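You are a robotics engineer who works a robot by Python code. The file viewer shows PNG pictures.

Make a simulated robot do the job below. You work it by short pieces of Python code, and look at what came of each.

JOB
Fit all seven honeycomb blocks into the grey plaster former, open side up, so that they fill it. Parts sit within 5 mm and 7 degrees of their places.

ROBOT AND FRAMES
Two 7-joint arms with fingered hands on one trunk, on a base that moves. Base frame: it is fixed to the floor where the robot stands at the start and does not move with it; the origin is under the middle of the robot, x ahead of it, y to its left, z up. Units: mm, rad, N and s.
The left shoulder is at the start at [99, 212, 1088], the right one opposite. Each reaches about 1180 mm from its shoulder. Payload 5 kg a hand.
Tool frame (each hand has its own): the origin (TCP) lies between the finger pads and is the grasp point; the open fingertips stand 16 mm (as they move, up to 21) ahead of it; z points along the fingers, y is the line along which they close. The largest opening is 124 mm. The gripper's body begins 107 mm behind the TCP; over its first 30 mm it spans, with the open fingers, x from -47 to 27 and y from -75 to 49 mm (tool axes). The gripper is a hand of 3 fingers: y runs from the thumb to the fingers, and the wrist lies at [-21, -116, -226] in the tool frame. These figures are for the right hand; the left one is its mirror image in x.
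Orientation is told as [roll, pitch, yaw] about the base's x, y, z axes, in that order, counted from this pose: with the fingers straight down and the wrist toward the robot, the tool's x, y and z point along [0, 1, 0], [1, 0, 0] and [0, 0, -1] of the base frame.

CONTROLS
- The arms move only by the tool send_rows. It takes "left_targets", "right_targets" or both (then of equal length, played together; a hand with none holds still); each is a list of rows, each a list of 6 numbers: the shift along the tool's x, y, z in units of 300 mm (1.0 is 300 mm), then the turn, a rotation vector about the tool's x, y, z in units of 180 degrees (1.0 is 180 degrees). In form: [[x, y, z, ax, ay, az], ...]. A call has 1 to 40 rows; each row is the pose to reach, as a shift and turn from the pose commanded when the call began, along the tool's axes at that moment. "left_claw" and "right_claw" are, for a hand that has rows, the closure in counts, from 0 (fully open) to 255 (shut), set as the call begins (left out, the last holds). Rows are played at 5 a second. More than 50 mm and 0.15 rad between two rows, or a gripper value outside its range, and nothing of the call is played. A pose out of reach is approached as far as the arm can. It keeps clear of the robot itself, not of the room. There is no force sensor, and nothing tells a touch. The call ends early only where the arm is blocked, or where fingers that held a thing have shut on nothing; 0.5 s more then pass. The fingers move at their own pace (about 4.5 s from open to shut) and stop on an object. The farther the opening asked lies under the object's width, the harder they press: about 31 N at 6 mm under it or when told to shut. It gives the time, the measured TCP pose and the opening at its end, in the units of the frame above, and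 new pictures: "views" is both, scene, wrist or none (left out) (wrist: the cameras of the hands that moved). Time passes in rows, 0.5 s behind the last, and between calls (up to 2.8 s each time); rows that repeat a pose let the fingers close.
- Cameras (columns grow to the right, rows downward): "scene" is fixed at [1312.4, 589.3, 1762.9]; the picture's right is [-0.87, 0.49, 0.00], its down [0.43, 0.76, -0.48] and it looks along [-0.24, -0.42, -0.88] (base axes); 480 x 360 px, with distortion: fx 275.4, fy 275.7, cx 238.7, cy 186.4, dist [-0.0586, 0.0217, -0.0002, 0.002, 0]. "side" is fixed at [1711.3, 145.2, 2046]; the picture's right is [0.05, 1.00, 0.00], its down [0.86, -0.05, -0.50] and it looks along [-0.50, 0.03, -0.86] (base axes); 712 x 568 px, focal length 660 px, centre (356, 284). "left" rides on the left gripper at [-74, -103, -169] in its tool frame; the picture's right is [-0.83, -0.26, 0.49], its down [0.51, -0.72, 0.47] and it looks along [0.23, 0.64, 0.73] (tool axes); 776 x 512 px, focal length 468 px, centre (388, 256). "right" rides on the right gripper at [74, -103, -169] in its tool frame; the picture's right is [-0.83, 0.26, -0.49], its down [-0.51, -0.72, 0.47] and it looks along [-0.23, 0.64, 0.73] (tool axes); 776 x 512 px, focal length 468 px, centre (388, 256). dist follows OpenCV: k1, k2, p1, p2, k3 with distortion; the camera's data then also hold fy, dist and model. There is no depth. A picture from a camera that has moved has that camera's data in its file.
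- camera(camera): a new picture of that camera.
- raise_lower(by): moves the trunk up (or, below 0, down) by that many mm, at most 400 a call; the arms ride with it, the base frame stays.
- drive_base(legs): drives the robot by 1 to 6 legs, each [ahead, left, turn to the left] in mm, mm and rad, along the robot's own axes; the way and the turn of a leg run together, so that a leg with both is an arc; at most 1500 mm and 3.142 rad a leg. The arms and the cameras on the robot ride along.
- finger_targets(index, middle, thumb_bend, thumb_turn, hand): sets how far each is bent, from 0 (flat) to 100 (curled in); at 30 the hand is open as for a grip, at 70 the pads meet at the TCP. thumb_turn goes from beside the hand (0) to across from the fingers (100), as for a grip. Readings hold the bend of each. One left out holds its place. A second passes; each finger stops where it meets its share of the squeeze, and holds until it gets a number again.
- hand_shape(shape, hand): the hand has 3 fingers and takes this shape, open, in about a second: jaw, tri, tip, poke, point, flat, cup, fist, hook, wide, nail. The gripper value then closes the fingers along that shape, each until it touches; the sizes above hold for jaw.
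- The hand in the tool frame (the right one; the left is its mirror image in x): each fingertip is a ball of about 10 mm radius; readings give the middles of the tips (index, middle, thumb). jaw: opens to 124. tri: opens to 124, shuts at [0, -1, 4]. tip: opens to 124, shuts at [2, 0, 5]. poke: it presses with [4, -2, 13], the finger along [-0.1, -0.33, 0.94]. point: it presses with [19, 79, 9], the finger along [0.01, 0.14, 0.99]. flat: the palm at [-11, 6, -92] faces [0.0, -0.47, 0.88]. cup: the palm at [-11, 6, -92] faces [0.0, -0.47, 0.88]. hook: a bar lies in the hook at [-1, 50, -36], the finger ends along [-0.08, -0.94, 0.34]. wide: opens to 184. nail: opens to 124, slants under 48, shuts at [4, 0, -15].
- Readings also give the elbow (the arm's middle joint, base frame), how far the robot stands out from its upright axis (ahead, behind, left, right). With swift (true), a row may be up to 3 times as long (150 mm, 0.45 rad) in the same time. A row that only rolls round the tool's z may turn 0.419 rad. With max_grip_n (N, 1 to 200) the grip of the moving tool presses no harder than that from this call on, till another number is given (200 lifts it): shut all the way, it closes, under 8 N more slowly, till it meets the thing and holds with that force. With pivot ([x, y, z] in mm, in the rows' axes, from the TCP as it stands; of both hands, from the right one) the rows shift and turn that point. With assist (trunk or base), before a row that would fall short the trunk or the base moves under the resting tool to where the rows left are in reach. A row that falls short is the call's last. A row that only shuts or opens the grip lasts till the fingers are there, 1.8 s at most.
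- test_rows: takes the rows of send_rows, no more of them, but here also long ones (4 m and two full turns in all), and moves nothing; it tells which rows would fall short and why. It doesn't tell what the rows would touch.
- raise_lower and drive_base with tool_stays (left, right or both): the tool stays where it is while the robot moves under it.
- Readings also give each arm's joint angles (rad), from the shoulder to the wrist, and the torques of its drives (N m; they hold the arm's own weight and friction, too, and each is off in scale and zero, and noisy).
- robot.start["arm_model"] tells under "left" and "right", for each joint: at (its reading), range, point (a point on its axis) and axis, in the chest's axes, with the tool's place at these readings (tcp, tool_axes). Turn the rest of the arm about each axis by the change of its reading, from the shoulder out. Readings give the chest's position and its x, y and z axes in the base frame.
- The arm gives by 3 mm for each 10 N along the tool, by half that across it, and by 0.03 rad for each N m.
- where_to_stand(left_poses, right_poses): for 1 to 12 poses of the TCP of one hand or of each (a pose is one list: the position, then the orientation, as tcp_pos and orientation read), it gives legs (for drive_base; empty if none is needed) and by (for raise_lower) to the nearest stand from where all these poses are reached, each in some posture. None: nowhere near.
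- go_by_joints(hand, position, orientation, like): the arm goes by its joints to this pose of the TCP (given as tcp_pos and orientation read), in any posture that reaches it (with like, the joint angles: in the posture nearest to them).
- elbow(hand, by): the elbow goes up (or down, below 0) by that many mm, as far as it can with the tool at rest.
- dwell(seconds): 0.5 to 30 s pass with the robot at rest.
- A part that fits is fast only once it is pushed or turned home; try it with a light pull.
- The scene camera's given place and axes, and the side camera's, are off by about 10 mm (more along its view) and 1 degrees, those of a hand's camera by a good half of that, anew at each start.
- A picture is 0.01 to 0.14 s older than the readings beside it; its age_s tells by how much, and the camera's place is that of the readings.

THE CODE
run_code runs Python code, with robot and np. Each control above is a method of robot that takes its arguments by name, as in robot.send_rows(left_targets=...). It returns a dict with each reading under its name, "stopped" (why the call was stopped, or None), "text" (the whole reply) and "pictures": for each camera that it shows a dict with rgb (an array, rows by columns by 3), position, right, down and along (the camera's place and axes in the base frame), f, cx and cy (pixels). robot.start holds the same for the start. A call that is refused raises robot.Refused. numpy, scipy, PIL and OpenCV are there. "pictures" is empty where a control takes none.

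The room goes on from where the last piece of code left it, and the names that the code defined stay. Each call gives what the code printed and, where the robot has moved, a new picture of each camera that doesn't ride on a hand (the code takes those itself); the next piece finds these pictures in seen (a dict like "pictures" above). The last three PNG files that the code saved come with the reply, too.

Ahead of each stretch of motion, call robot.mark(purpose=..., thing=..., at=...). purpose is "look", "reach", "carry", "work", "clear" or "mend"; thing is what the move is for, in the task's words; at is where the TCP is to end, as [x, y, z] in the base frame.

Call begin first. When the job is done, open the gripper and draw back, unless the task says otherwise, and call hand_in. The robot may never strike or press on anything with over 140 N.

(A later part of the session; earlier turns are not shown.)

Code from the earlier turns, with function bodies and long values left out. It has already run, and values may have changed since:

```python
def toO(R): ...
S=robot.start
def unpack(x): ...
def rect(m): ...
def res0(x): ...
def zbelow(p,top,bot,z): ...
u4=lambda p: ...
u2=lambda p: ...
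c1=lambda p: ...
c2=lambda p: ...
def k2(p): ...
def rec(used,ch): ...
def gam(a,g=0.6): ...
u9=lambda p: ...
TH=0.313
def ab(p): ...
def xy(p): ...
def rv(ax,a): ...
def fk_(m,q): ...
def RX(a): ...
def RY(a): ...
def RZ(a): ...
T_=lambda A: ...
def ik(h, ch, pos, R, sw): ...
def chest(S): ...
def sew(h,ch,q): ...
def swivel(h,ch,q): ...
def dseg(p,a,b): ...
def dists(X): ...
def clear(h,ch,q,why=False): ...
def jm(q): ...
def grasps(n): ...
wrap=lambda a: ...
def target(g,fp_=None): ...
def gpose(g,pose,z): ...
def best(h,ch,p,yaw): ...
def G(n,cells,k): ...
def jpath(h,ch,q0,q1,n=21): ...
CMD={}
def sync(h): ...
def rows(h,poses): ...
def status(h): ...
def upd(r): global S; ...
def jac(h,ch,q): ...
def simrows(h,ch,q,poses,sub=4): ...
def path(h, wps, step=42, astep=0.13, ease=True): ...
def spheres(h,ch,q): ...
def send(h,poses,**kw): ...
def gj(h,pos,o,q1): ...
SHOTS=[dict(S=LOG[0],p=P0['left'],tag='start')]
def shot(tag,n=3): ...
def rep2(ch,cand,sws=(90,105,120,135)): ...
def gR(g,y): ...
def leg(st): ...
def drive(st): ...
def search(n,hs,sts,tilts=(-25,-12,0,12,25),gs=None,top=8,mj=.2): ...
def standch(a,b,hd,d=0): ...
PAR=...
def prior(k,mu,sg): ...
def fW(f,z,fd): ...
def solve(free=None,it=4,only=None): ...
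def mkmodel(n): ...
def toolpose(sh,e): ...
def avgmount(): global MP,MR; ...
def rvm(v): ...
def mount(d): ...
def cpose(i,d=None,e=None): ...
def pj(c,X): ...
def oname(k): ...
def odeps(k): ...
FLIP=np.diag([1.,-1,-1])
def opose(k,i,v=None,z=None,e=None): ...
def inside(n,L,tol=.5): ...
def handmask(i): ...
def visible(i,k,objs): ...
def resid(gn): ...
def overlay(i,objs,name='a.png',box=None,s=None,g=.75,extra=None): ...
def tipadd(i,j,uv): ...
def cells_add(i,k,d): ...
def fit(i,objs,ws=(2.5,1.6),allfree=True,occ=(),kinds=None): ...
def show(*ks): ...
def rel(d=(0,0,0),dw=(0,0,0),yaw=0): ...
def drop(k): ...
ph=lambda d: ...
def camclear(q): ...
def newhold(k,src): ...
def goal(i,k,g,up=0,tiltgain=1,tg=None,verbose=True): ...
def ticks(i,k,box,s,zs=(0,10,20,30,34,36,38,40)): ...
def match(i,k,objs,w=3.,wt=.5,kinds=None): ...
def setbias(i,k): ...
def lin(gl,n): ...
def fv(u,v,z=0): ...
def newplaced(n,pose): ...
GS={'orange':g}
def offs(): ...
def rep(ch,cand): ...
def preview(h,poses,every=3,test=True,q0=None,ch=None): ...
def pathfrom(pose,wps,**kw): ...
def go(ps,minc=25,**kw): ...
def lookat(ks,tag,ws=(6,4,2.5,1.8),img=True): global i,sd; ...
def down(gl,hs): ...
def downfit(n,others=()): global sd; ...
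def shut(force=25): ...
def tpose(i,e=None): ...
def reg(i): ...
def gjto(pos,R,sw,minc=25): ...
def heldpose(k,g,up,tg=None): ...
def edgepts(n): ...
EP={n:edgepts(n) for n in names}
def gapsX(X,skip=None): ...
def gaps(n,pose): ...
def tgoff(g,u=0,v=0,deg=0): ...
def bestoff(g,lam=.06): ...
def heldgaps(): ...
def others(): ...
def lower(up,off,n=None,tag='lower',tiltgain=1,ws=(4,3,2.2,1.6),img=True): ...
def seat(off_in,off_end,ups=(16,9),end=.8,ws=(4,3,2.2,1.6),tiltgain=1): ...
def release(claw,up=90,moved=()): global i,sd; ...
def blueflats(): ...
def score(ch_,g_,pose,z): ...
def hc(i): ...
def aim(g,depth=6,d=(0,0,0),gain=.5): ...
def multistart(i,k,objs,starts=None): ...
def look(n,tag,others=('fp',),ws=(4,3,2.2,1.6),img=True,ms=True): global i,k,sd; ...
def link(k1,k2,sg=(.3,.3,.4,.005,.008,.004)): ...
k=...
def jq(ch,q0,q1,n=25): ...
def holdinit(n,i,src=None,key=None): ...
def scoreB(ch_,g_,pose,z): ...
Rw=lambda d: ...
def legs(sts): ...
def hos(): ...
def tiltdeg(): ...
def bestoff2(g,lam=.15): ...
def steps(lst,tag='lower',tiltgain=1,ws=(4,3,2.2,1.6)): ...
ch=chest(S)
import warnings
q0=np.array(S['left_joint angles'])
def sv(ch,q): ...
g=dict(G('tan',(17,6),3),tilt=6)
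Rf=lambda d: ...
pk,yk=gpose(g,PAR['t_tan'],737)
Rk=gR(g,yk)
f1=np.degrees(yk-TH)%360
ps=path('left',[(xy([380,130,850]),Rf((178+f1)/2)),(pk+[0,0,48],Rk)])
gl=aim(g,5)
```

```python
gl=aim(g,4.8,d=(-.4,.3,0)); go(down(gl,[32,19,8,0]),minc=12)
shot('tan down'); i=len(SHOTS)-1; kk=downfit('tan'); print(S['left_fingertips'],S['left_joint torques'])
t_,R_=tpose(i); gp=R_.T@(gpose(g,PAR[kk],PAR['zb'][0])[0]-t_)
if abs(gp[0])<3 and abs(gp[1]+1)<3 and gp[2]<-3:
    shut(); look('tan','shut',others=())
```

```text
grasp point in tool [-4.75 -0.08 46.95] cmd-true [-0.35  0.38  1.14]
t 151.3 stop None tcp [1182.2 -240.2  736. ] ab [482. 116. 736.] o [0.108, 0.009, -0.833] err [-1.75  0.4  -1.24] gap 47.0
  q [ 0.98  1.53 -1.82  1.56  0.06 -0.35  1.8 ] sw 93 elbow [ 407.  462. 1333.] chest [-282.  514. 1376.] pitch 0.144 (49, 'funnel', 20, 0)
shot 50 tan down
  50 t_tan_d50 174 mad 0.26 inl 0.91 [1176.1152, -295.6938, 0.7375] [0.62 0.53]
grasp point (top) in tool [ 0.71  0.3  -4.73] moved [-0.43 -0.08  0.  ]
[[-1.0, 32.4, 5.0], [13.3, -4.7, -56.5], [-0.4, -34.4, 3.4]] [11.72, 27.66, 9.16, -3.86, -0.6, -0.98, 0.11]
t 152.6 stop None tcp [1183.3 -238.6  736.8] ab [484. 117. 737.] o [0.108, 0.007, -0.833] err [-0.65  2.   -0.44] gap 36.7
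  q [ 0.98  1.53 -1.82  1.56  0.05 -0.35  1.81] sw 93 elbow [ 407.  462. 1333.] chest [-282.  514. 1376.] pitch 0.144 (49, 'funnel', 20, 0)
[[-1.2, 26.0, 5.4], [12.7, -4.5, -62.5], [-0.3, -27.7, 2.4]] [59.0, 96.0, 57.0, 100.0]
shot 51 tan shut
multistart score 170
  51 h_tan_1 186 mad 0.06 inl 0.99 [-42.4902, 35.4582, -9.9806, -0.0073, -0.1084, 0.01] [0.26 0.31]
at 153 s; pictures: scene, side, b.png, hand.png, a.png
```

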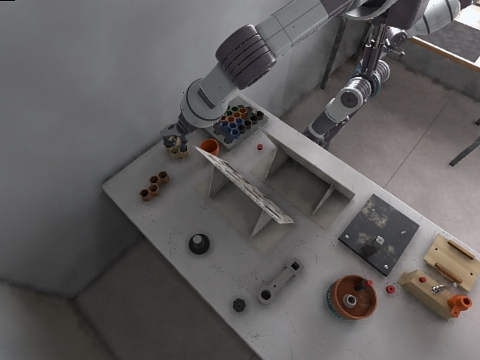

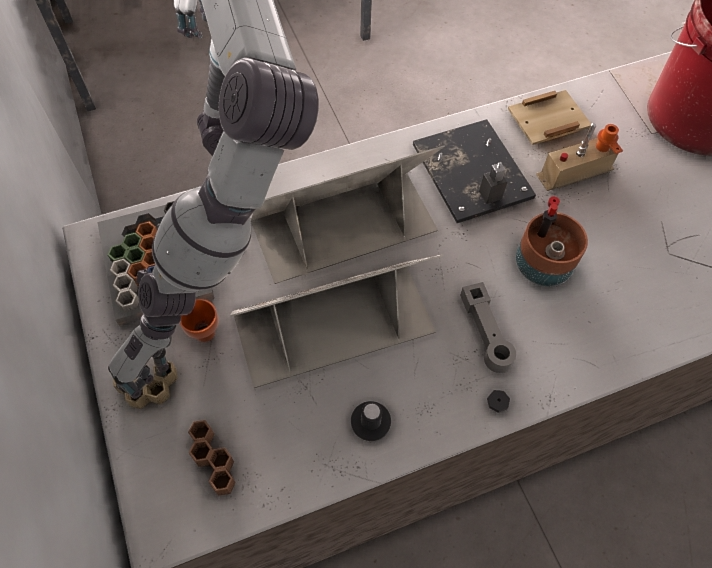

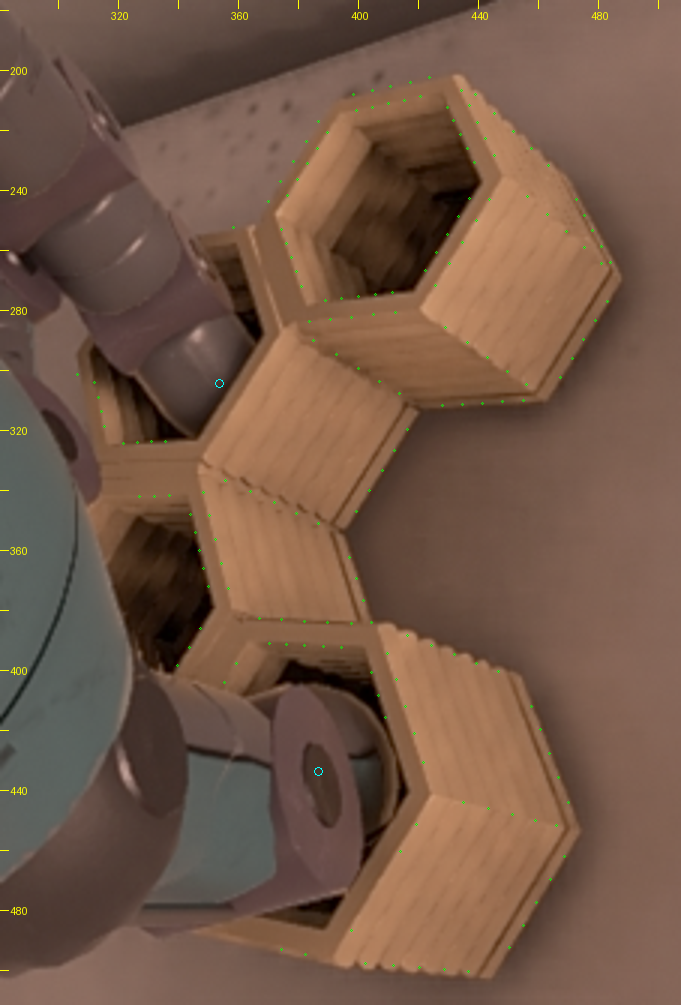

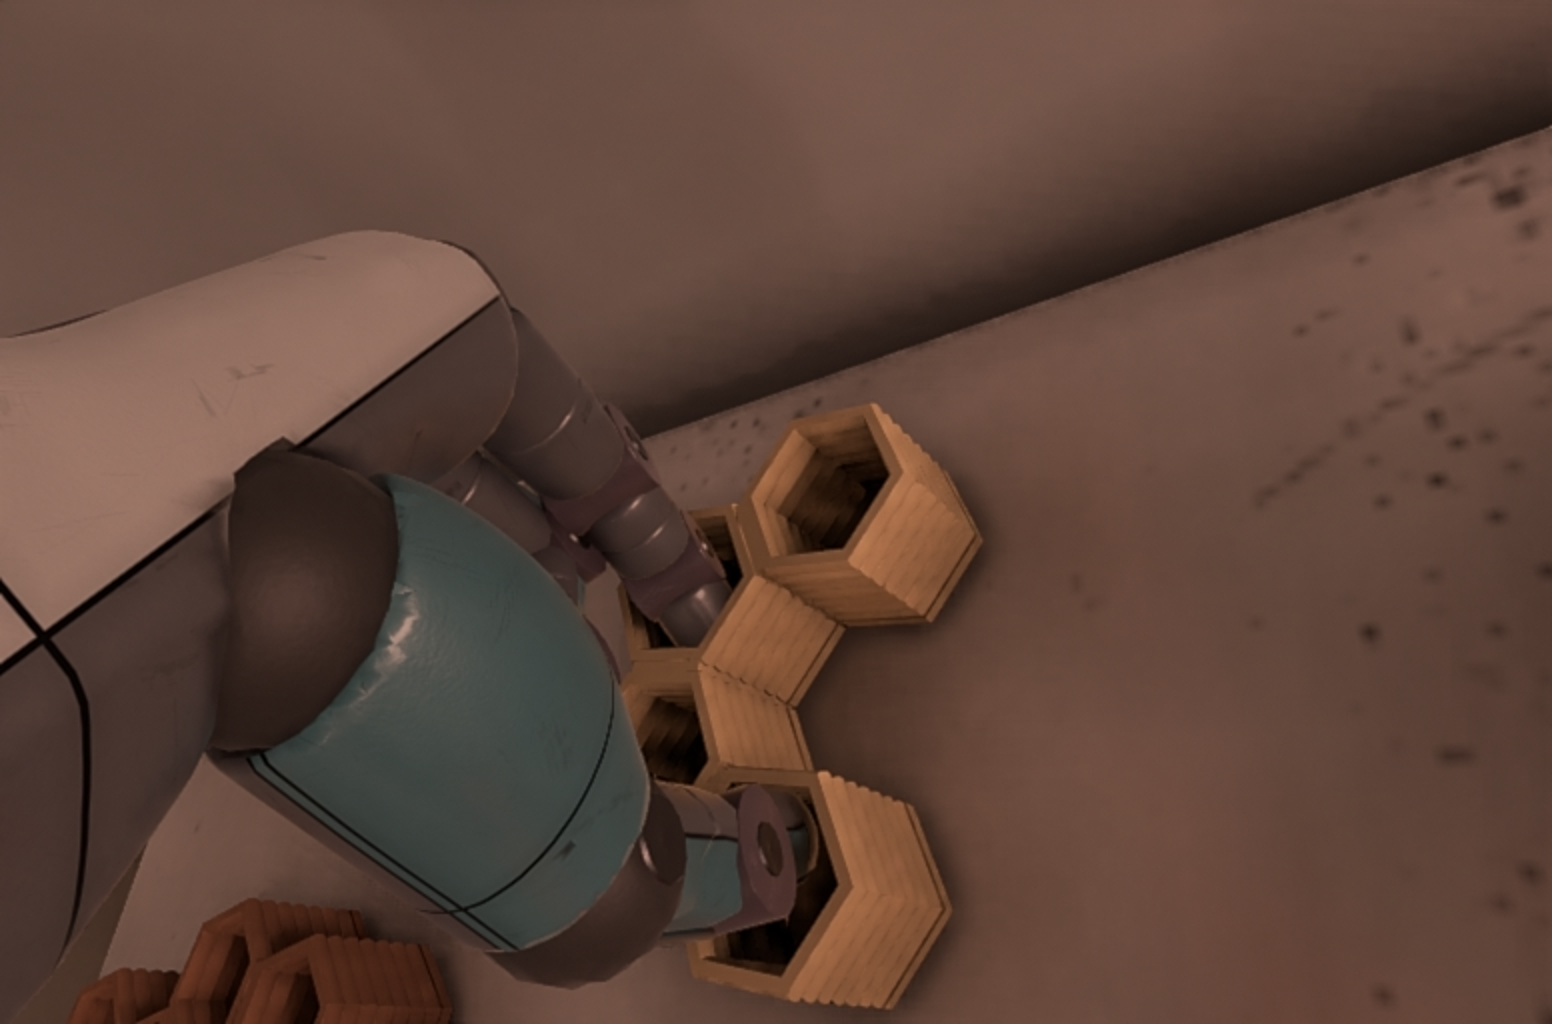

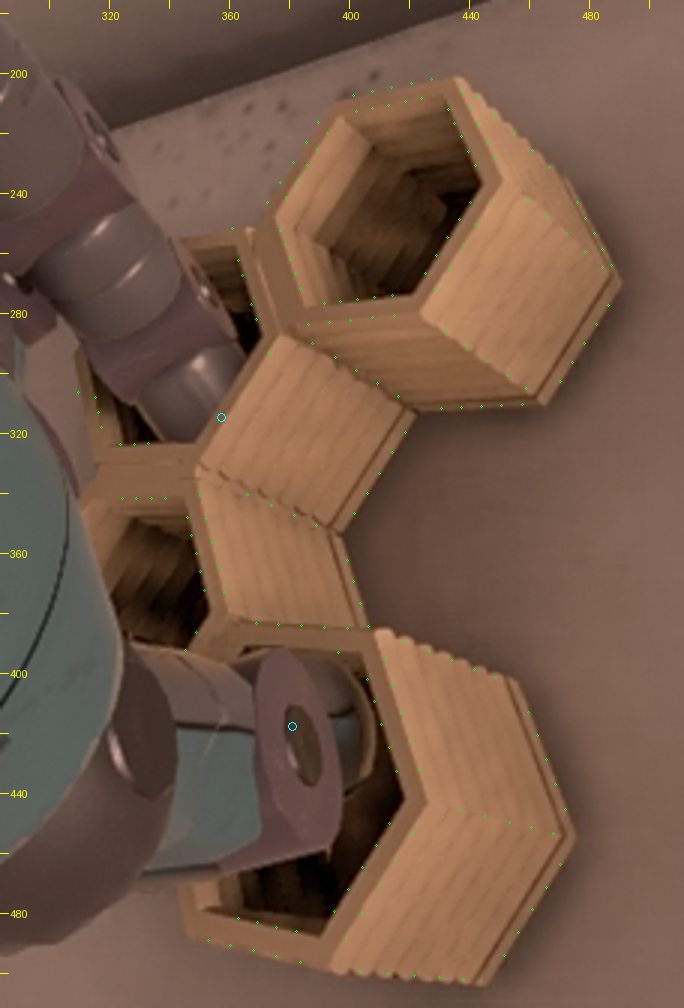

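```python
robot.mark(purpose='carry',thing='tan honeycomb block',at=heldpose(k,g,0)[0].tolist())
mid=path('left',[(CMD['left'][0]+[0,0,45],CMD['left'][1]),(xy([370,135,860]),Rf(f1-50)),(xy([230,225,860]),Rf(168))],astep=.135); Q=preview('left',mid,4)
assert jm(Q).min()>.3 and Q[-1,5]>.3
go(mid,minc=40)
look('tan','mid',others(),ws=(6,4,3,2.2,1.6)); offs(); b2=bestoff2(g); bo=bestoff(g)
hp=heldpose(k,g,52,tgoff(g,*b2)); q2=ik('left',chest(S),*hp,np.radians(90))[1,0]; r_=jq(chest(S),np.array(S['left_joint angles']),q2); print(q2,np.round(r_))
Qj,E,Pt,Rt=jpath('left',chest(S),np.array(S['left_joint angles']),q2,11)
def footz(Pt,Rt):
    v=PAR[k]; n=oname(k); X=np.c_[EP[n],np.full(len(EP[n]),-39.5)]@(rvm(np.r_[v[3:5],0])@RZ(v[5])@FLIP).T+v[:3]
    return np.array([(X@R.T+p)[:,2].min() for p,R in zip(Pt,Rt)])
print(np.c_[ab(Pt),footz(Pt,Rt)].round())
```

```text
0 [484. 115. 760.] phi -66 [ 1.    1.58 -1.8   1.6   0.15 -0.36  1.7 ] sw 91 (56, 'funnel', 19) jm 0.76 cam 111
4 [426. 123. 846.] phi -91 [ 0.84  1.74 -1.56  1.79  0.46 -0.13  1.03] sw 87 (82, 'wall', 18) jm 0.73 cam 111
8 [358. 139. 860.] phi -121 [ 0.18  1.81 -1.02  1.83  0.33  0.2   0.85] sw 97 (103, 'wall', 18) jm 0.69 cam 111
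12 [298. 169. 860.] phi -152 [-0.06  1.84 -0.81  1.85 -0.02  0.45  0.8 ] sw 101 (108, 'funnel', 19) jm 0.67 cam 111
16 [245. 210. 860.] phi 177 [-0.24  1.86 -0.63  1.91 -0.37  0.63  0.72] sw 103 (120, 'funnel', 19) jm 0.61 cam 111
18 [230. 225. 860.] phi 168 [-0.3   1.87 -0.57  1.93 -0.47  0.67  0.69] sw 104 (127, 'funnel', 19) jm 0.58 cam 111
worst (56, 'funnel', 19, 0) n 19 jm 0.58 cam 111
every row is in reach
t 156.9 stop None tcp [ 909.8 -215.4  859.7] ab [231. 223. 860.] o [0.108, -0.004, -3.042] err [ 1.26 -1.29 -0.3 ] gap 33.5
  q [-0.14  1.82 -0.67  1.94 -0.58  0.71  0.78] sw 99 elbow [ 402.  440. 1458.] chest [-281.  512. 1375.] pitch 0.152 (126, 'funnel', 19, 0)
shot 52 tan mid
multistart score 156
  52 h_tan_2 184 mad 0.11 inl 1.00 [-43.8212, 35.0454, -8.7891, -0.0018, -0.0983, 0.0232] [0.27 0.31]
  52 fp 104 mad 0.26 inl 0.86 [747.598, -222.2597, 0.2739] [0.11 0.15]
  52 p_orange_4 14 mad 0.34 inl 0.93 [917.8332, -287.6676, 2.3726] [0.33 0.42]
  52 p_black_2 85 mad 0.15 inl 0.99 [746.6683, -222.1561, 0.2742] [0.23 0.29]
  52 p_white_1 16 mad 0.11 inl 1.00 [989.0389, -306.2828, -2.8691] [0.46 0.58]
  52 p_blue_0 148 mad 0.11 inl 0.97 [897.6337, -219.1215, -0.7732] [0.21 0.19]
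   orange off [-0.92 -0.1 ] deg 0.25
   green off [-0.83  0.57] deg 0.40
   black off [-0.87  0.37] deg 0.02
   white off [-0.29 -0.64] deg -0.08
   blue off [-1.71 -1.19] deg 0.01
best off (no wall) [-1.59 -0.1   0.12] {'wall': -0.6, 'orange': 2.3, 'green': 2.9, 'black': 2.3, 'blue': 2.3}
best off [-0.2 -0.   0. ] {'wall': 0.9, 'orange': 1.6, 'green': 1.6, 'black': 2.4, 'blue': 0.9}
[ 1.19  1.22 -1.76  1.99 -1.52  1.43  0.69] [ 38.  69.   7.  15. 106.]
clear (38, 'wall', 11, 10) dev 68.0 minz 793.0
[[231. 225. 860. 824.]
 [215. 242. 851. 813.]
 [196. 256. 840. 800.]
 [173. 266. 829. 787.]
 [151. 270. 818. 775.]
 [129. 271. 809. 765.]
 [111. 266. 801. 757.]
 [ 97. 257. 796. 753.]
 [ 88. 242. 793. 752.]
 [ 86. 221. 794. 756.]
 [ 89. 194. 800. 765.]]
at 157 s; pictures: scene, side, hand.png, a.png
```

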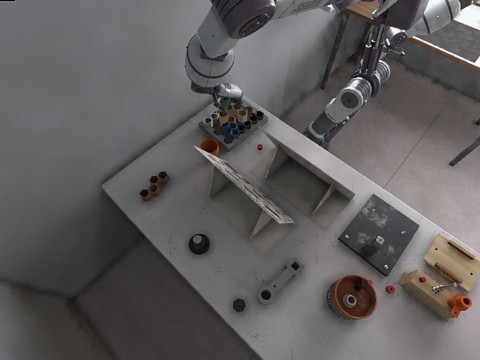

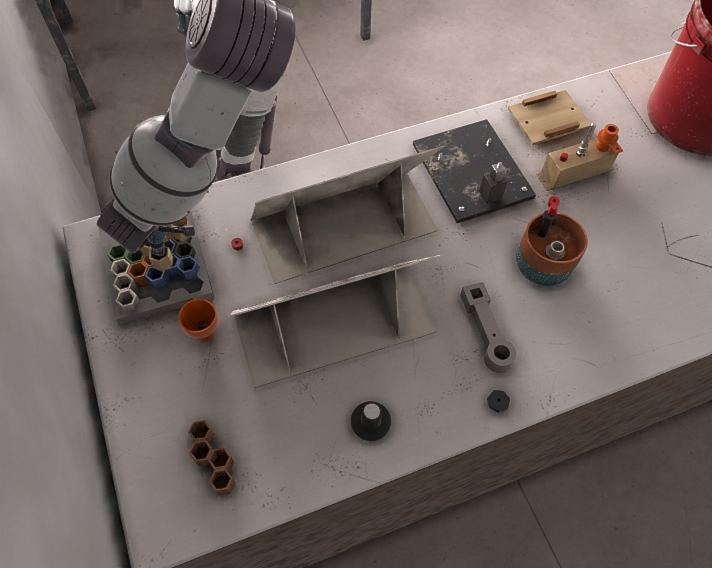

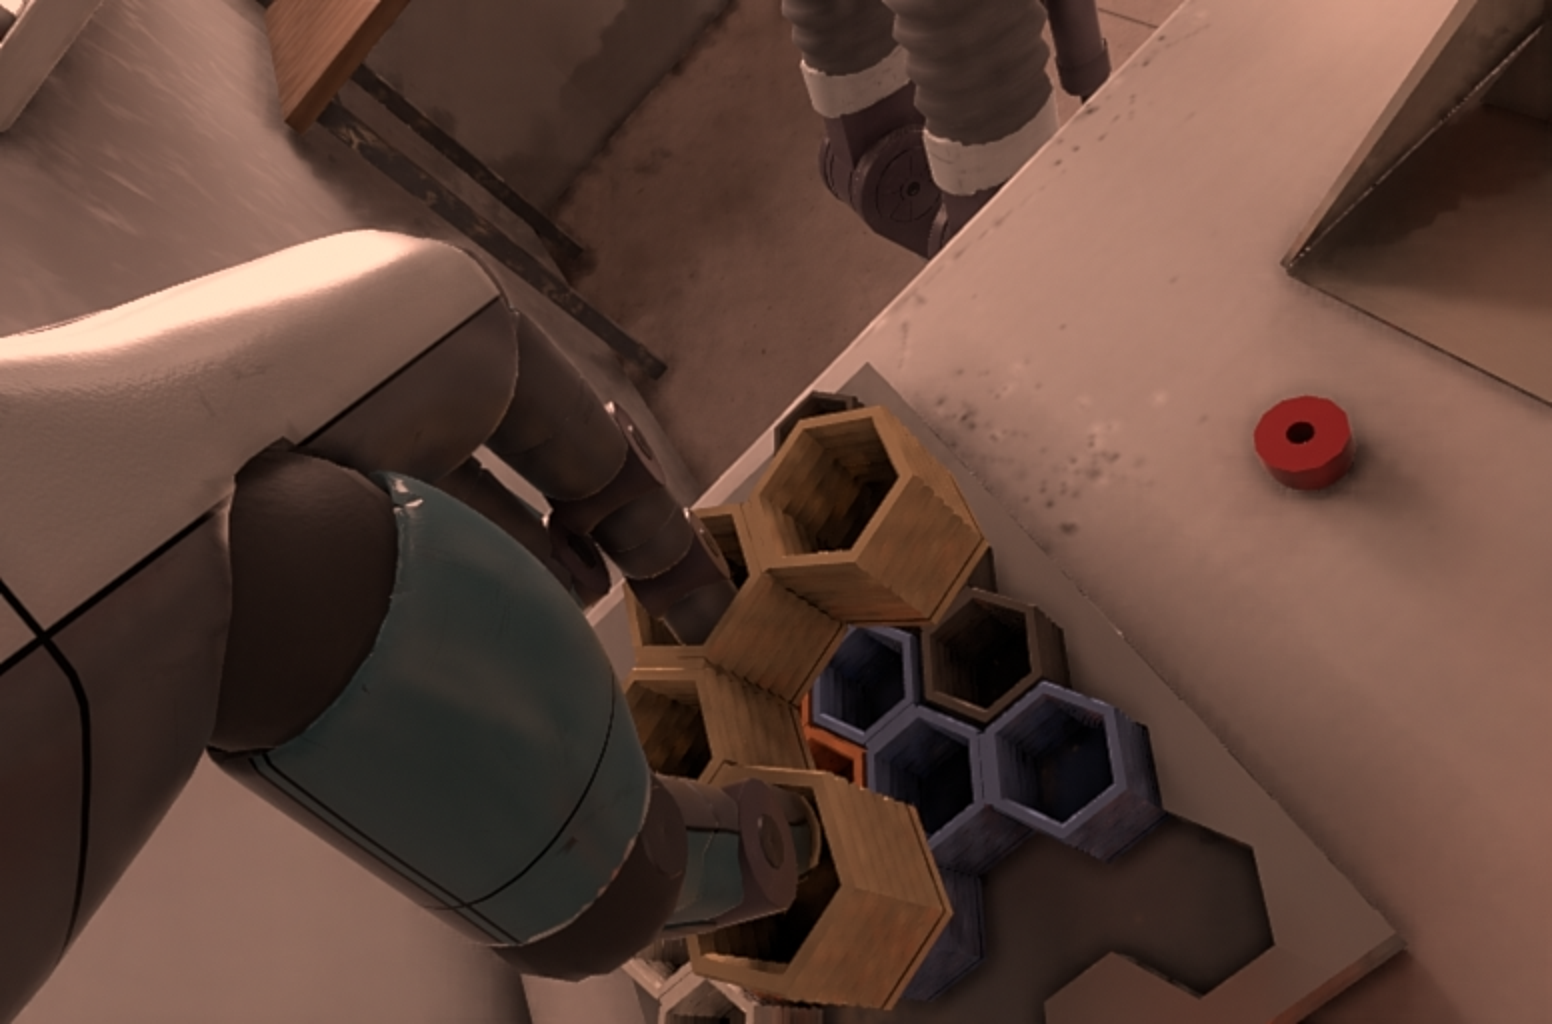

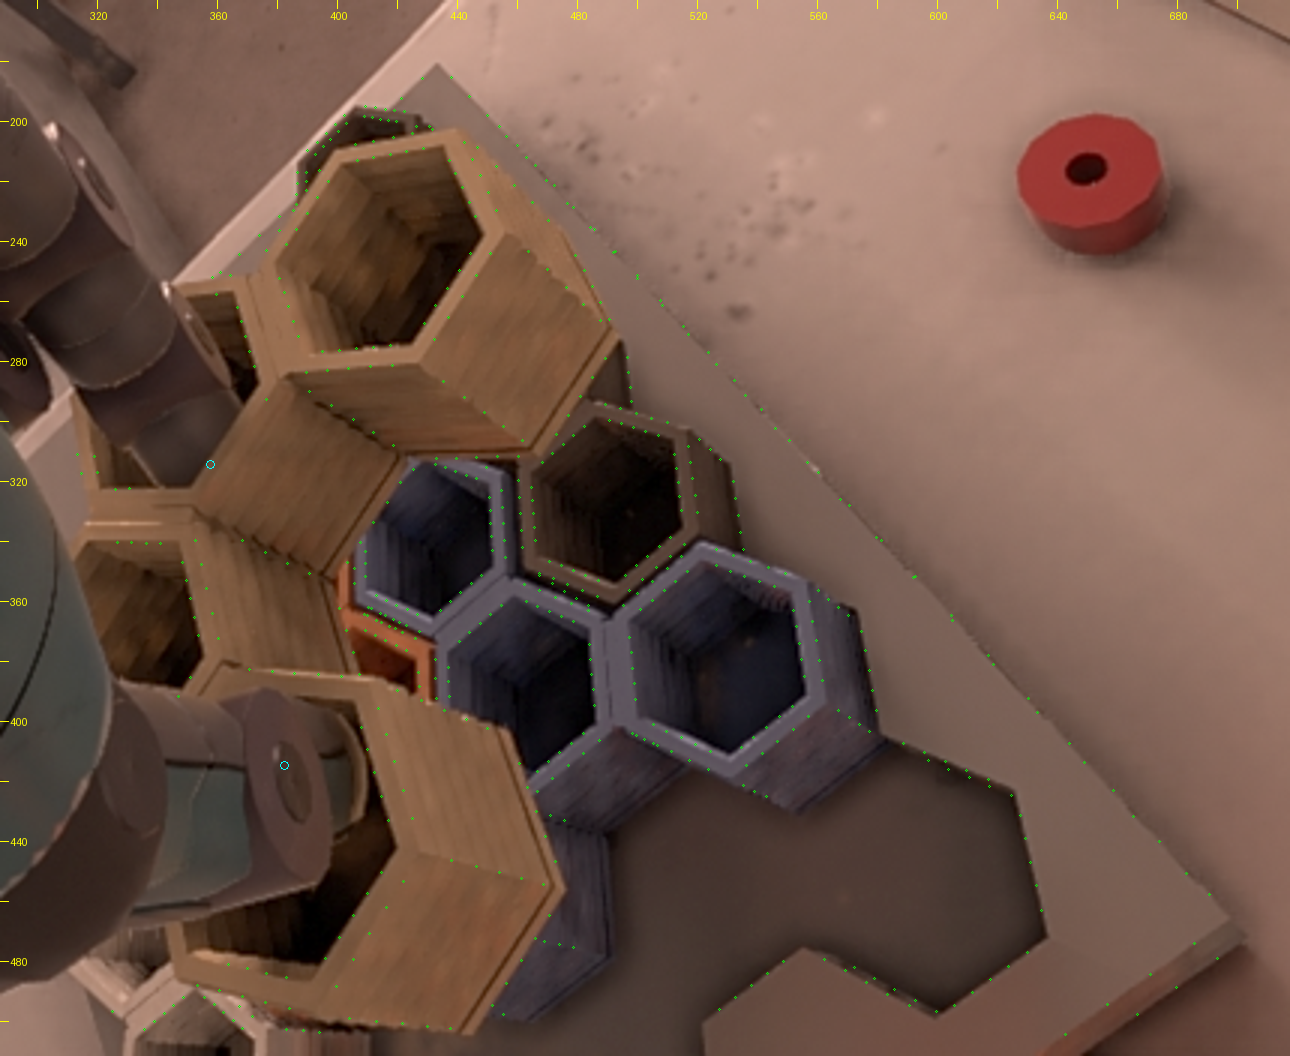

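```python
hp=heldpose(k,g,78,tgoff(g,*b2)); q2=ik('left',chest(S),*hp,np.radians(90))[1,0]
Qj,E,Pt,Rt=jpath('left',chest(S),np.array(S['left_joint angles']),q2,21); print(footz(Pt,Rt).min()); assert footz(Pt,Rt).min()>768
r=gj('left',hp[0],toO(hp[1]),q2); assert not r['stopped']
go([rel(dw=(0,0,-h)) for h in (14,25,31)],minc=25)
look('tan','hover',others(),ws=(6,4,3,2.2,1.6)); goal(i,k,g); heldgaps(); offs(); b2=bestoff2(g); bo=bestoff(g)
```

```text
clear (38, 'wall', 11, 20) dev 68.0 minz 813.0
770.5326470074764
t 161.9 stop None tcp [ 784.2 -287.9  826.7] ab [ 89. 193. 827.] o [0.1, -0.001, 1.871] err [-0.15 -0.59  0.29] gap 33.1
  q [ 1.22  1.24 -1.76  2.03 -1.5   1.46  0.7 ] sw 89 elbow [ 372.  335. 1281.] chest [-282.  513. 1377.] pitch 0.146 (38, 'wall', 11, 0)
t 162.8 stop None tcp [ 784.6 -285.7  797.2] ab [ 90. 195. 797.] o [0.1, -0.001, 1.873] err [0.25 1.61 1.79] gap 33.1
  q [ 1.18  1.21 -1.77  1.98 -1.52  1.42  0.69] sw 90 elbow [ 366.  328. 1267.] chest [-282.  513. 1377.] pitch 0.146 (38, 'wall', 11, 0)
shot 53 tan hover
multistart score 152
  53 h_tan_3 186 mad 0.12 inl 0.99 [-42.6015, 36.078, -8.1353, -0.0004, -0.0896, 0.0109] [0.28 0.33]
  53 fp 67 mad 0.12 inl 0.91 [747.6055, -222.2038, 0.2738] [0.11 0.15]
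  53 p_orange_4 190 mad 0.15 inl 0.98 [917.7662, -288.0329, 2.3685] [0.19 0.21]
  53 p_green_3 130 mad 0.15 inl 0.98 [836.881, -309.8519, -0.769] [0.2  0.22]
  53 p_black_2 88 mad 0.12 inl 1.00 [746.7952, -222.0808, 0.2741] [0.2  0.28]
  53 p_white_1 39 mad 0.19 inl 1.00 [989.1335, -306.1115, -2.8723] [0.27 0.49]
  53 p_blue_0 193 mad 0.17 inl 0.98 [897.7979, -218.9415, -0.7727] [0.16 0.16]
block off (former axes) [-2.52  0.76] height over seat 47.6 rot deg [ 0.18 -0.6  -0.99]
foot gaps {'wall': -2.3, 'orange': 1.9, 'green': 3.5, 'black': 0.1, 'blue': 3.9} foot over floor 47.0..48.1 torques [21.32, 13.84, 10.07, 3.91, 0.54, 0.48, 0.15]
   orange off [-0.98 -0.28] deg 0.02
   green off [-0.69  0.69] deg 0.26
   black off [-0.75  0.36] deg 0.02
   white off [-0.15 -0.4 ] deg -0.26
   blue off [-1.52 -1.09] deg 0.04
best off (no wall) [-1.47 -0.07  0.04] {'wall': -0.4, 'orange': 2.4, 'green': 3.0, 'black': 2.4, 'blue': 2.4}
best off [-0.11 -0.    0.  ] {'wall': 1.0, 'orange': 1.5, 'green': 1.7, 'black': 2.4, 'blue': 1.0}
at 163 s; pictures: scene, side, hand.png, a.png
```

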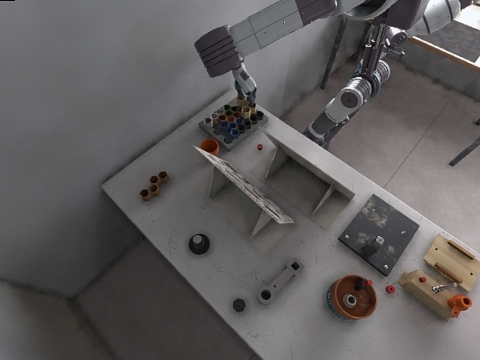

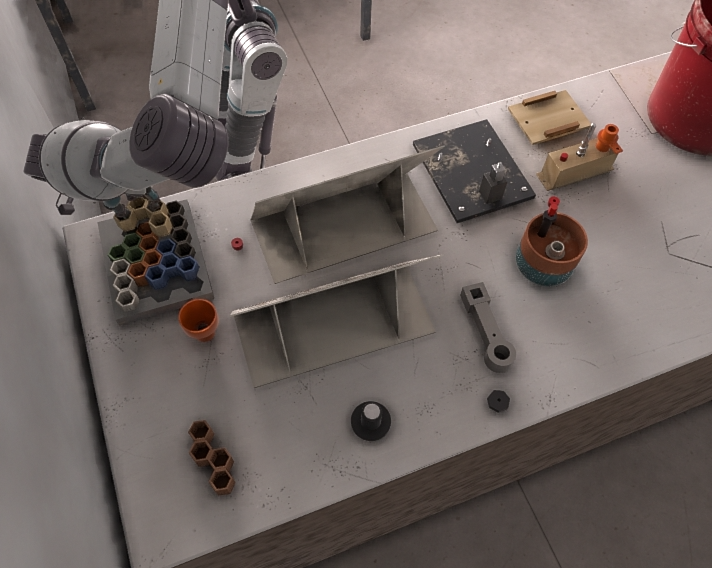

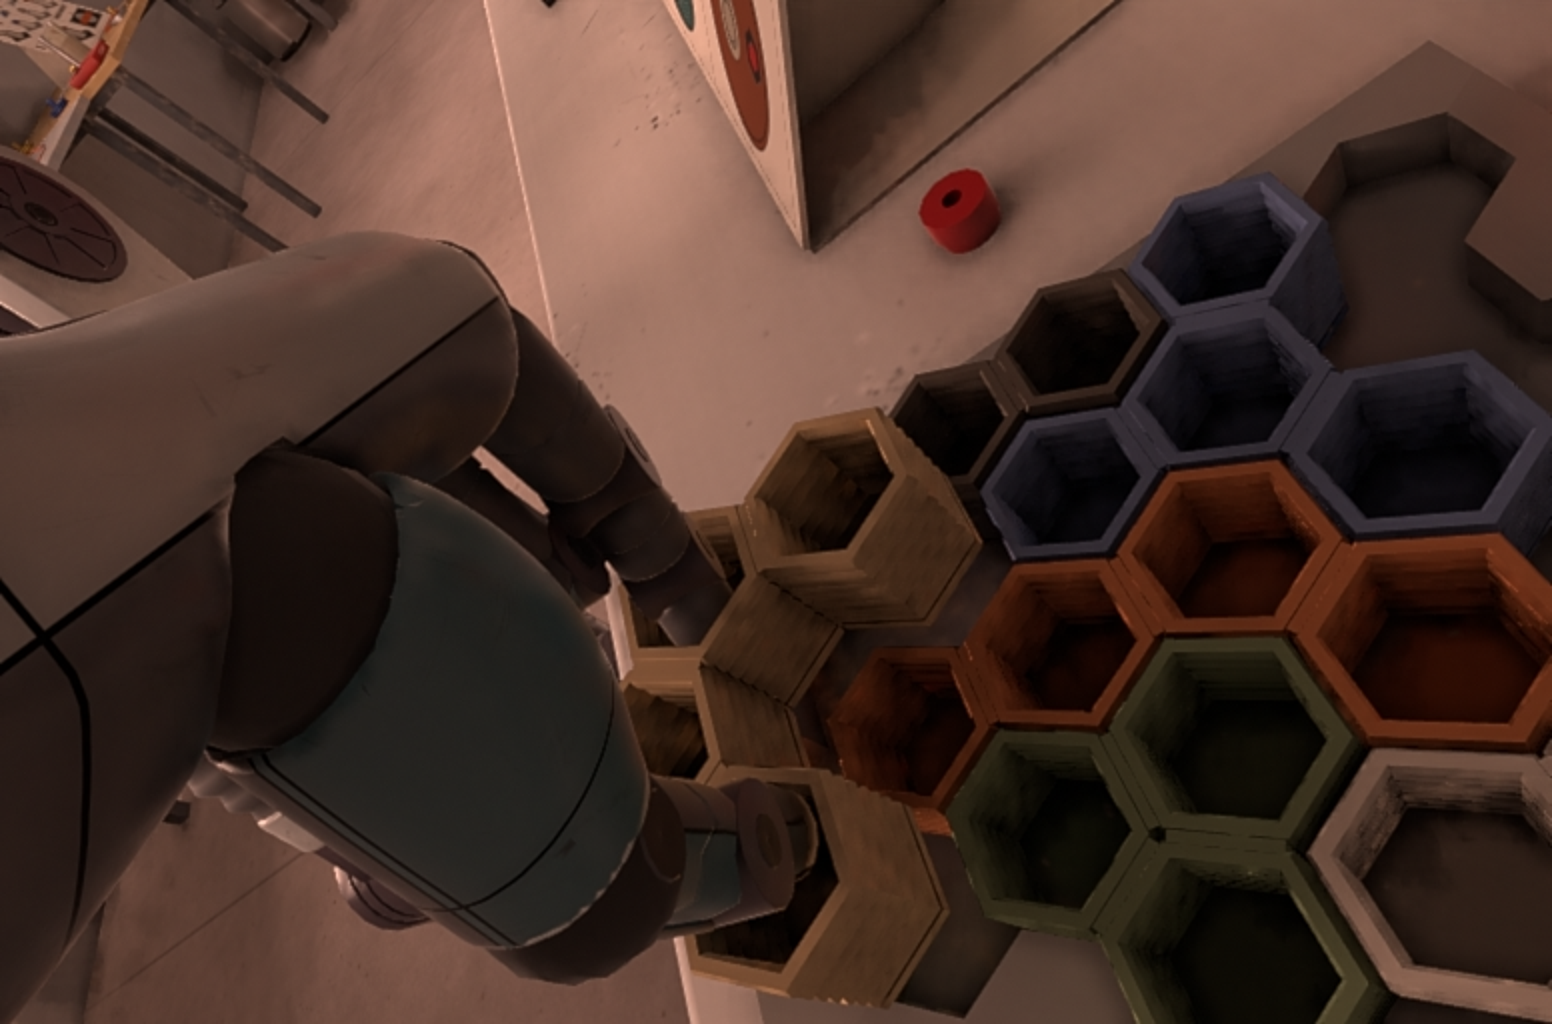

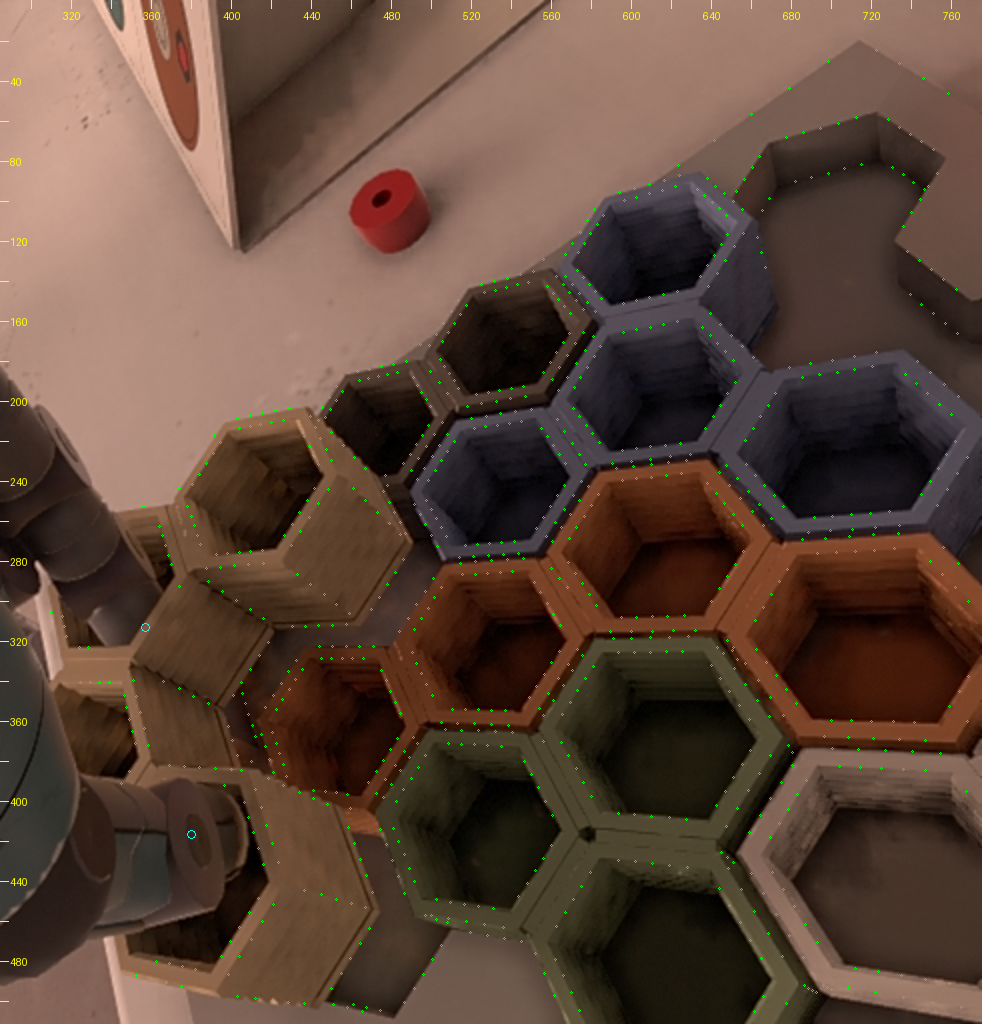

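```python
b2=np.array([-1.3,-.1,0]); o1=np.array([.5,0,0])
steps([(44.5,b2),(41,b2),(35,b2)])
if hos()<36.8 and tiltdeg()<1.5:
    steps([(28,(b2+o1)/2),(22,o1)],tiltgain=.7)
```

```text
t 164.0 stop None tcp [ 786.  -288.7  784. ] ab [ 90. 192. 784.] o [0.087, 0.001, 1.855] err [ 0.59 -0.89  1.25] gap 33.1
  q [ 1.17  1.19 -1.77  1.96 -1.54  1.42  0.68] sw 91 elbow [ 364.  321. 1256.] chest [-282.  513. 1377.] pitch 0.146 (37, 'wall', 11, 0)
shot 54 tan lower
multistart score 122
  54 h_tan_4 157 mad 0.18 inl 0.98 [-42.559, 36.2421, -7.9826, -0.0049, -0.0913, 0.0133] [0.29 0.34]
  54 fp 72 mad 0.16 inl 0.97 [747.6071, -222.1806, 0.2737] [0.11 0.15]
  54 p_orange_4 198 mad 0.19 inl 0.99 [917.7314, -288.1069, 2.3683] [0.16 0.18]
  54 p_green_3 138 mad 0.23 inl 0.99 [836.8667, -309.85, -0.7695] [0.17 0.18]
  54 p_black_2 100 mad 0.14 inl 0.98 [746.8306, -222.079, 0.274] [0.18 0.28]
  54 p_white_1 35 mad 0.21 inl 1.00 [989.0974, -306.1361, -2.8719] [0.24 0.48]
  54 p_blue_0 204 mad 0.15 inl 0.99 [897.8487, -218.901, -0.773] [0.14 0.15]
block off (former axes) [-0.71 -0.93] height over seat 34.2 rot deg [-0.26  0.17  0.18]
foot gaps {'wall': -0.0, 'orange': 1.6, 'green': 2.3, 'black': 3.3, 'blue': 1.4} foot over floor 33.9..34.6 torques [22.06, 14.03, 10.1, 3.87, 0.71, 0.67, 0.16]
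t 164.9 stop None tcp [ 785.4 -285.5  769.9] ab [ 91. 195. 770.] o [0.087, 0.001, 1.855] err [-0.99  1.05 -0.65] gap 32.8
  q [ 1.15  1.18 -1.78  1.94 -1.55  1.41  0.67] sw 92 elbow [ 360.  318. 1252.] chest [-282.  513. 1377.] pitch 0.146 (39, 'wall', 11, 0)
shot 55 tan lower
multistart score 119
  55 h_tan_5 144 mad 0.13 inl 0.99 [-42.7604, 35.8375, -8.3443, -0.0014, -0.0854, 0.0105] [0.29 0.34]
  55 fp 57 mad 0.18 inl 0.93 [747.5818, -222.1617, 0.2737] [0.11 0.14]
  55 p_orange_4 195 mad 0.20 inl 0.98 [917.6849, -288.1424, 2.3678] [0.14 0.16]
  55 p_green_3 141 mad 0.30 inl 0.99 [836.8235, -309.86, -0.7693] [0.15 0.16]
  55 p_black_2 111 mad 0.13 inl 1.00 [746.8343, -222.1029, 0.2741] [0.17 0.26]
  55 p_white_1 40 mad 0.25 inl 0.97 [989.0706, -306.1393, -2.872] [0.21 0.46]
  55 p_blue_0 184 mad 0.16 inl 0.99 [897.8971, -218.8771, -0.773] [0.13 0.14]
block off (former axes) [0.4  0.11] height over seat 22.8 rot deg [-0.02 -0.09  0.  ]
foot gaps {'wall': 1.0, 'orange': 1.0, 'green': 1.2, 'black': 2.0, 'blue': 0.6} foot over floor 22.7..22.9 torques [21.4, 13.87, 9.5, 3.44, 0.46, 0.68, 0.26]
at 165 s; pictures: scene, side, hand.png, a.png
```

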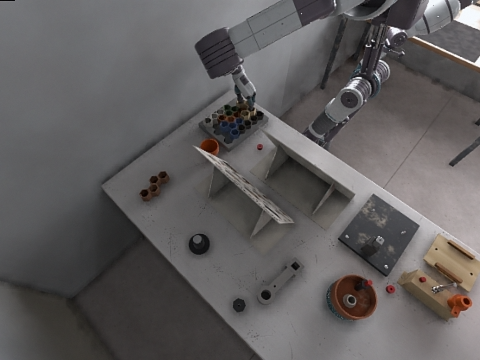

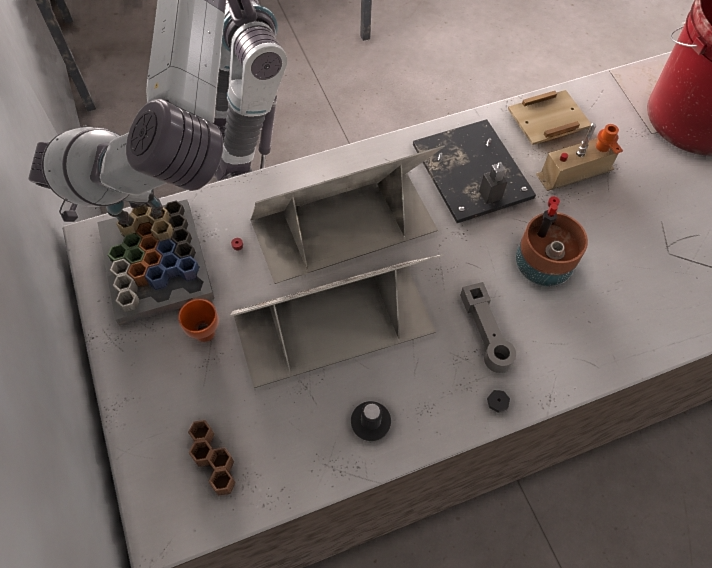

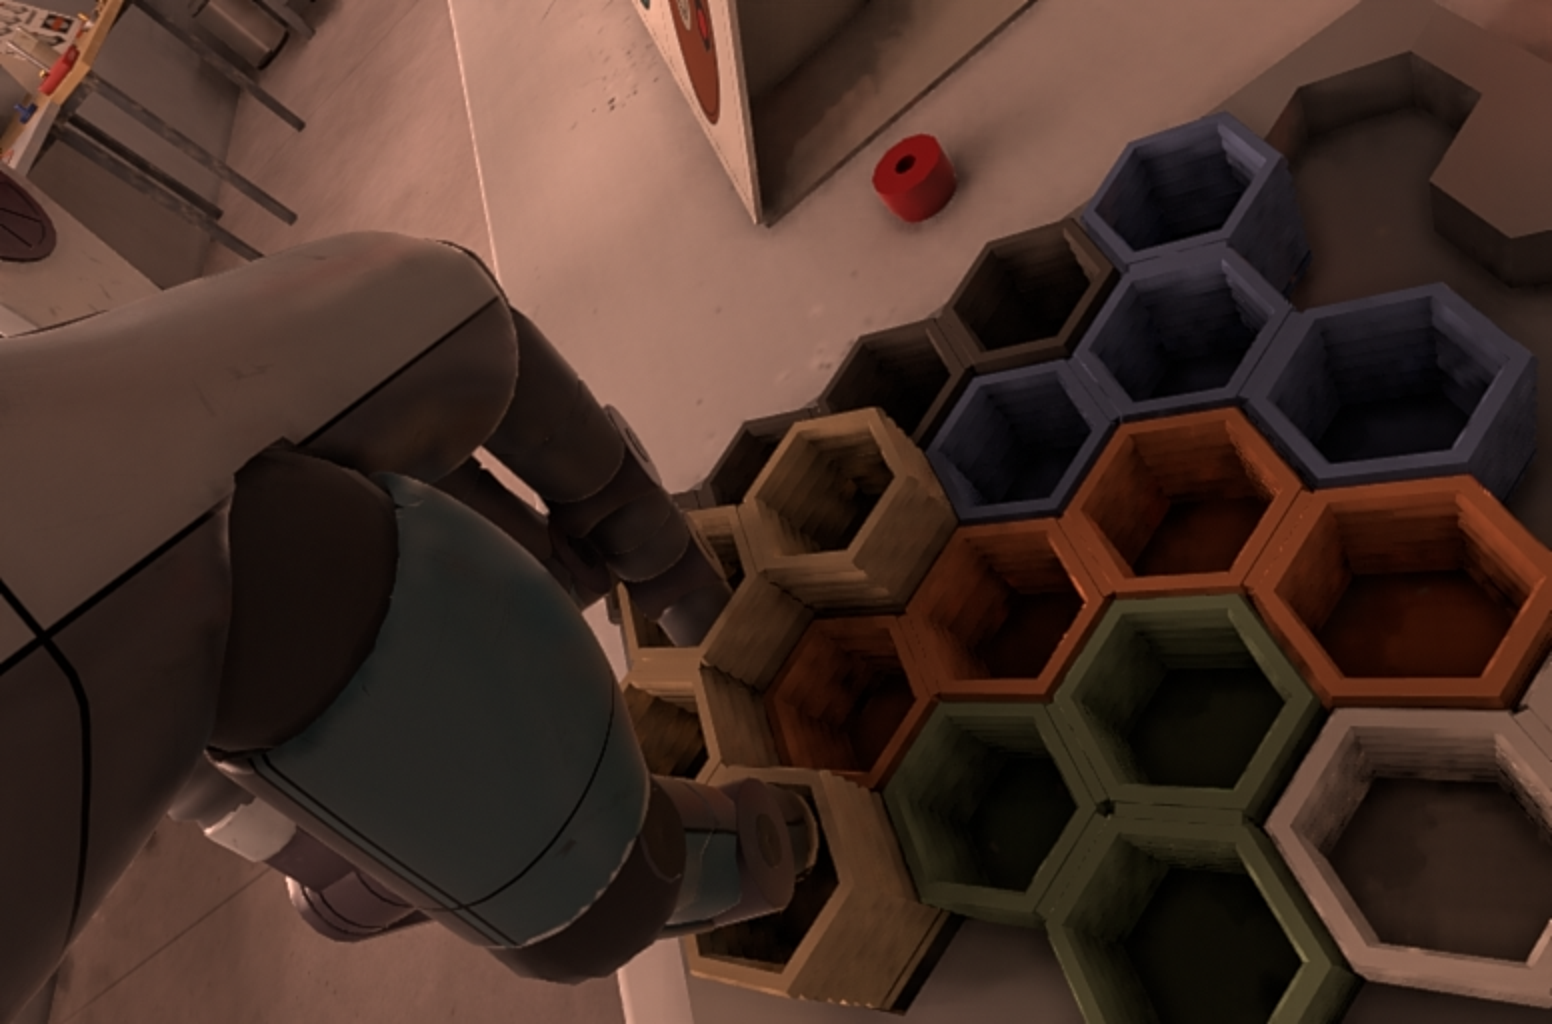

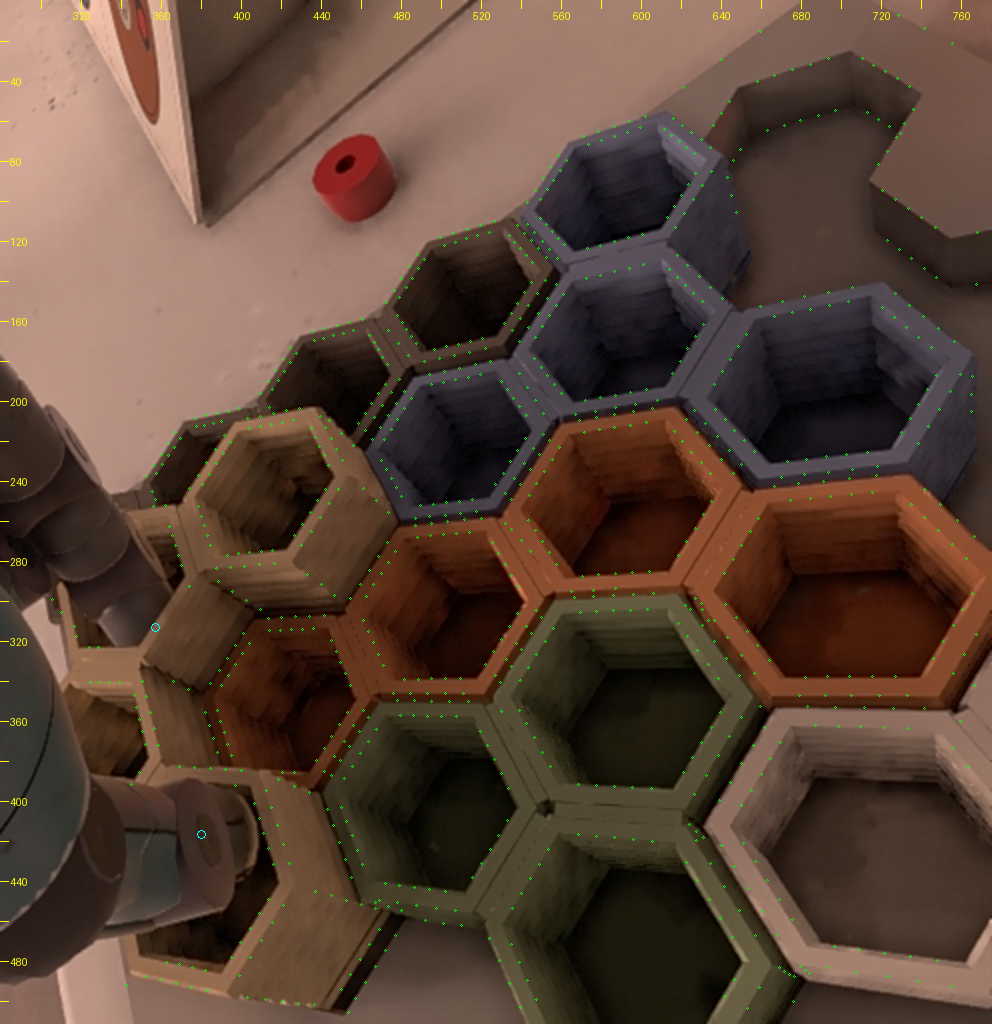

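```python
o1=np.array([.55,.1,0])
steps([(18.5,o1),(14,o1)],tiltgain=.5)
if hos()<15.6 and tiltdeg()<1.5:
    o2=np.array([0,0,0]); steps([(8,o1),(3.5,o2),(1.2,o2)],'seat',tiltgain=.5)
```

```text
t 165.6 stop None tcp [ 787.4 -286.1  761.7] ab [ 93. 194. 762.] o [0.087, 0.001, 1.855] err [ 0.87  0.41 -0.05] gap 32.8
  q [ 1.14  1.17 -1.78  1.92 -1.56  1.4   0.66] sw 92 elbow [ 359.  317. 1249.] chest [-282.  513. 1377.] pitch 0.146 (38, 'wall', 11, 0)
shot 56 tan lower
multistart score 106
  56 h_tan_6 132 mad 0.12 inl 0.99 [-42.836, 35.7632, -8.5875, 0.0004, -0.0893, 0.0103] [0.3  0.35]
  56 fp 48 mad 0.38 inl 0.81 [747.5745, -222.1531, 0.2737] [0.11 0.14]
  56 p_orange_4 195 mad 0.23 inl 0.95 [917.7322, -288.1444, 2.367] [0.14 0.15]
  56 p_green_3 139 mad 0.28 inl 1.00 [836.8516, -309.8445, -0.7704] [0.15 0.15]
  56 p_black_2 115 mad 0.17 inl 1.00 [746.8357, -222.1297, 0.2743] [0.16 0.26]
  56 p_white_1 36 mad 0.26 inl 0.97 [989.0204, -306.1541, -2.8719] [0.2  0.45]
  56 p_blue_0 153 mad 0.32 inl 0.98 [897.98, -218.8657, -0.7729] [0.13 0.14]
block off (former axes) [ 0.96 -0.19] height over seat 14.2 rot deg [0.05 0.2  0.01]
foot gaps {'wall': 0.4, 'orange': 0.4, 'green': 0.6, 'black': 1.9, 'blue': 0.1} foot over floor 14.1..14.4 torques [21.52, 14.45, 9.45, 3.73, 0.45, 0.64, 0.26]
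t 166.5 stop None tcp [ 787.  -285.5  748.1] ab [ 92. 195. 748.] o [0.087, 0.001, 1.855] err [ 1.42  1.09 -0.64] gap 32.8
  q [ 1.15  1.15 -1.81  1.9  -1.56  1.37  0.66] sw 93 elbow [ 351.  308. 1242.] chest [-282.  513. 1377.] pitch 0.147 (39, 'wall', 11, 0)
shot 57 tan seat
multistart score 92
  57 h_tan_7 118 mad 0.14 inl 1.00 [-42.7709, 35.7761, -8.6211, 0.0007, -0.0898, 0.0073] [0.34 0.39]
  57 fp 40 mad 0.43 inl 0.80 [747.5895, -222.1453, 0.2737] [0.11 0.14]
  57 p_orange_4 178 mad 0.20 inl 0.98 [917.8112, -288.1352, 2.3662] [0.13 0.14]
  57 p_green_3 129 mad 0.32 inl 1.00 [836.9103, -309.8251, -0.7711] [0.14 0.14]
  57 p_black_2 133 mad 0.18 inl 0.98 [746.8513, -222.1503, 0.2745] [0.15 0.25]
  57 p_white_1 36 mad 0.21 inl 1.00 [989.0194, -306.157, -2.8719] [0.19 0.44]
  57 p_blue_0 157 mad 0.30 inl 0.98 [898.0864, -218.8444, -0.7729] [0.13 0.13]
block off (former axes) [0.21 0.31] height over seat 0.8 rot deg [ 0.03  0.21 -0.15]
foot gaps {'wall': 1.0, 'orange': 1.2, 'green': 1.3, 'black': 1.8, 'blue': 1.0} foot over floor 0.6..1.0 torques [21.89, 14.25, 9.38, 4.2, 0.6, 0.61, 0.21]
at 167 s; pictures: scene, side, hand.png, a.png
```

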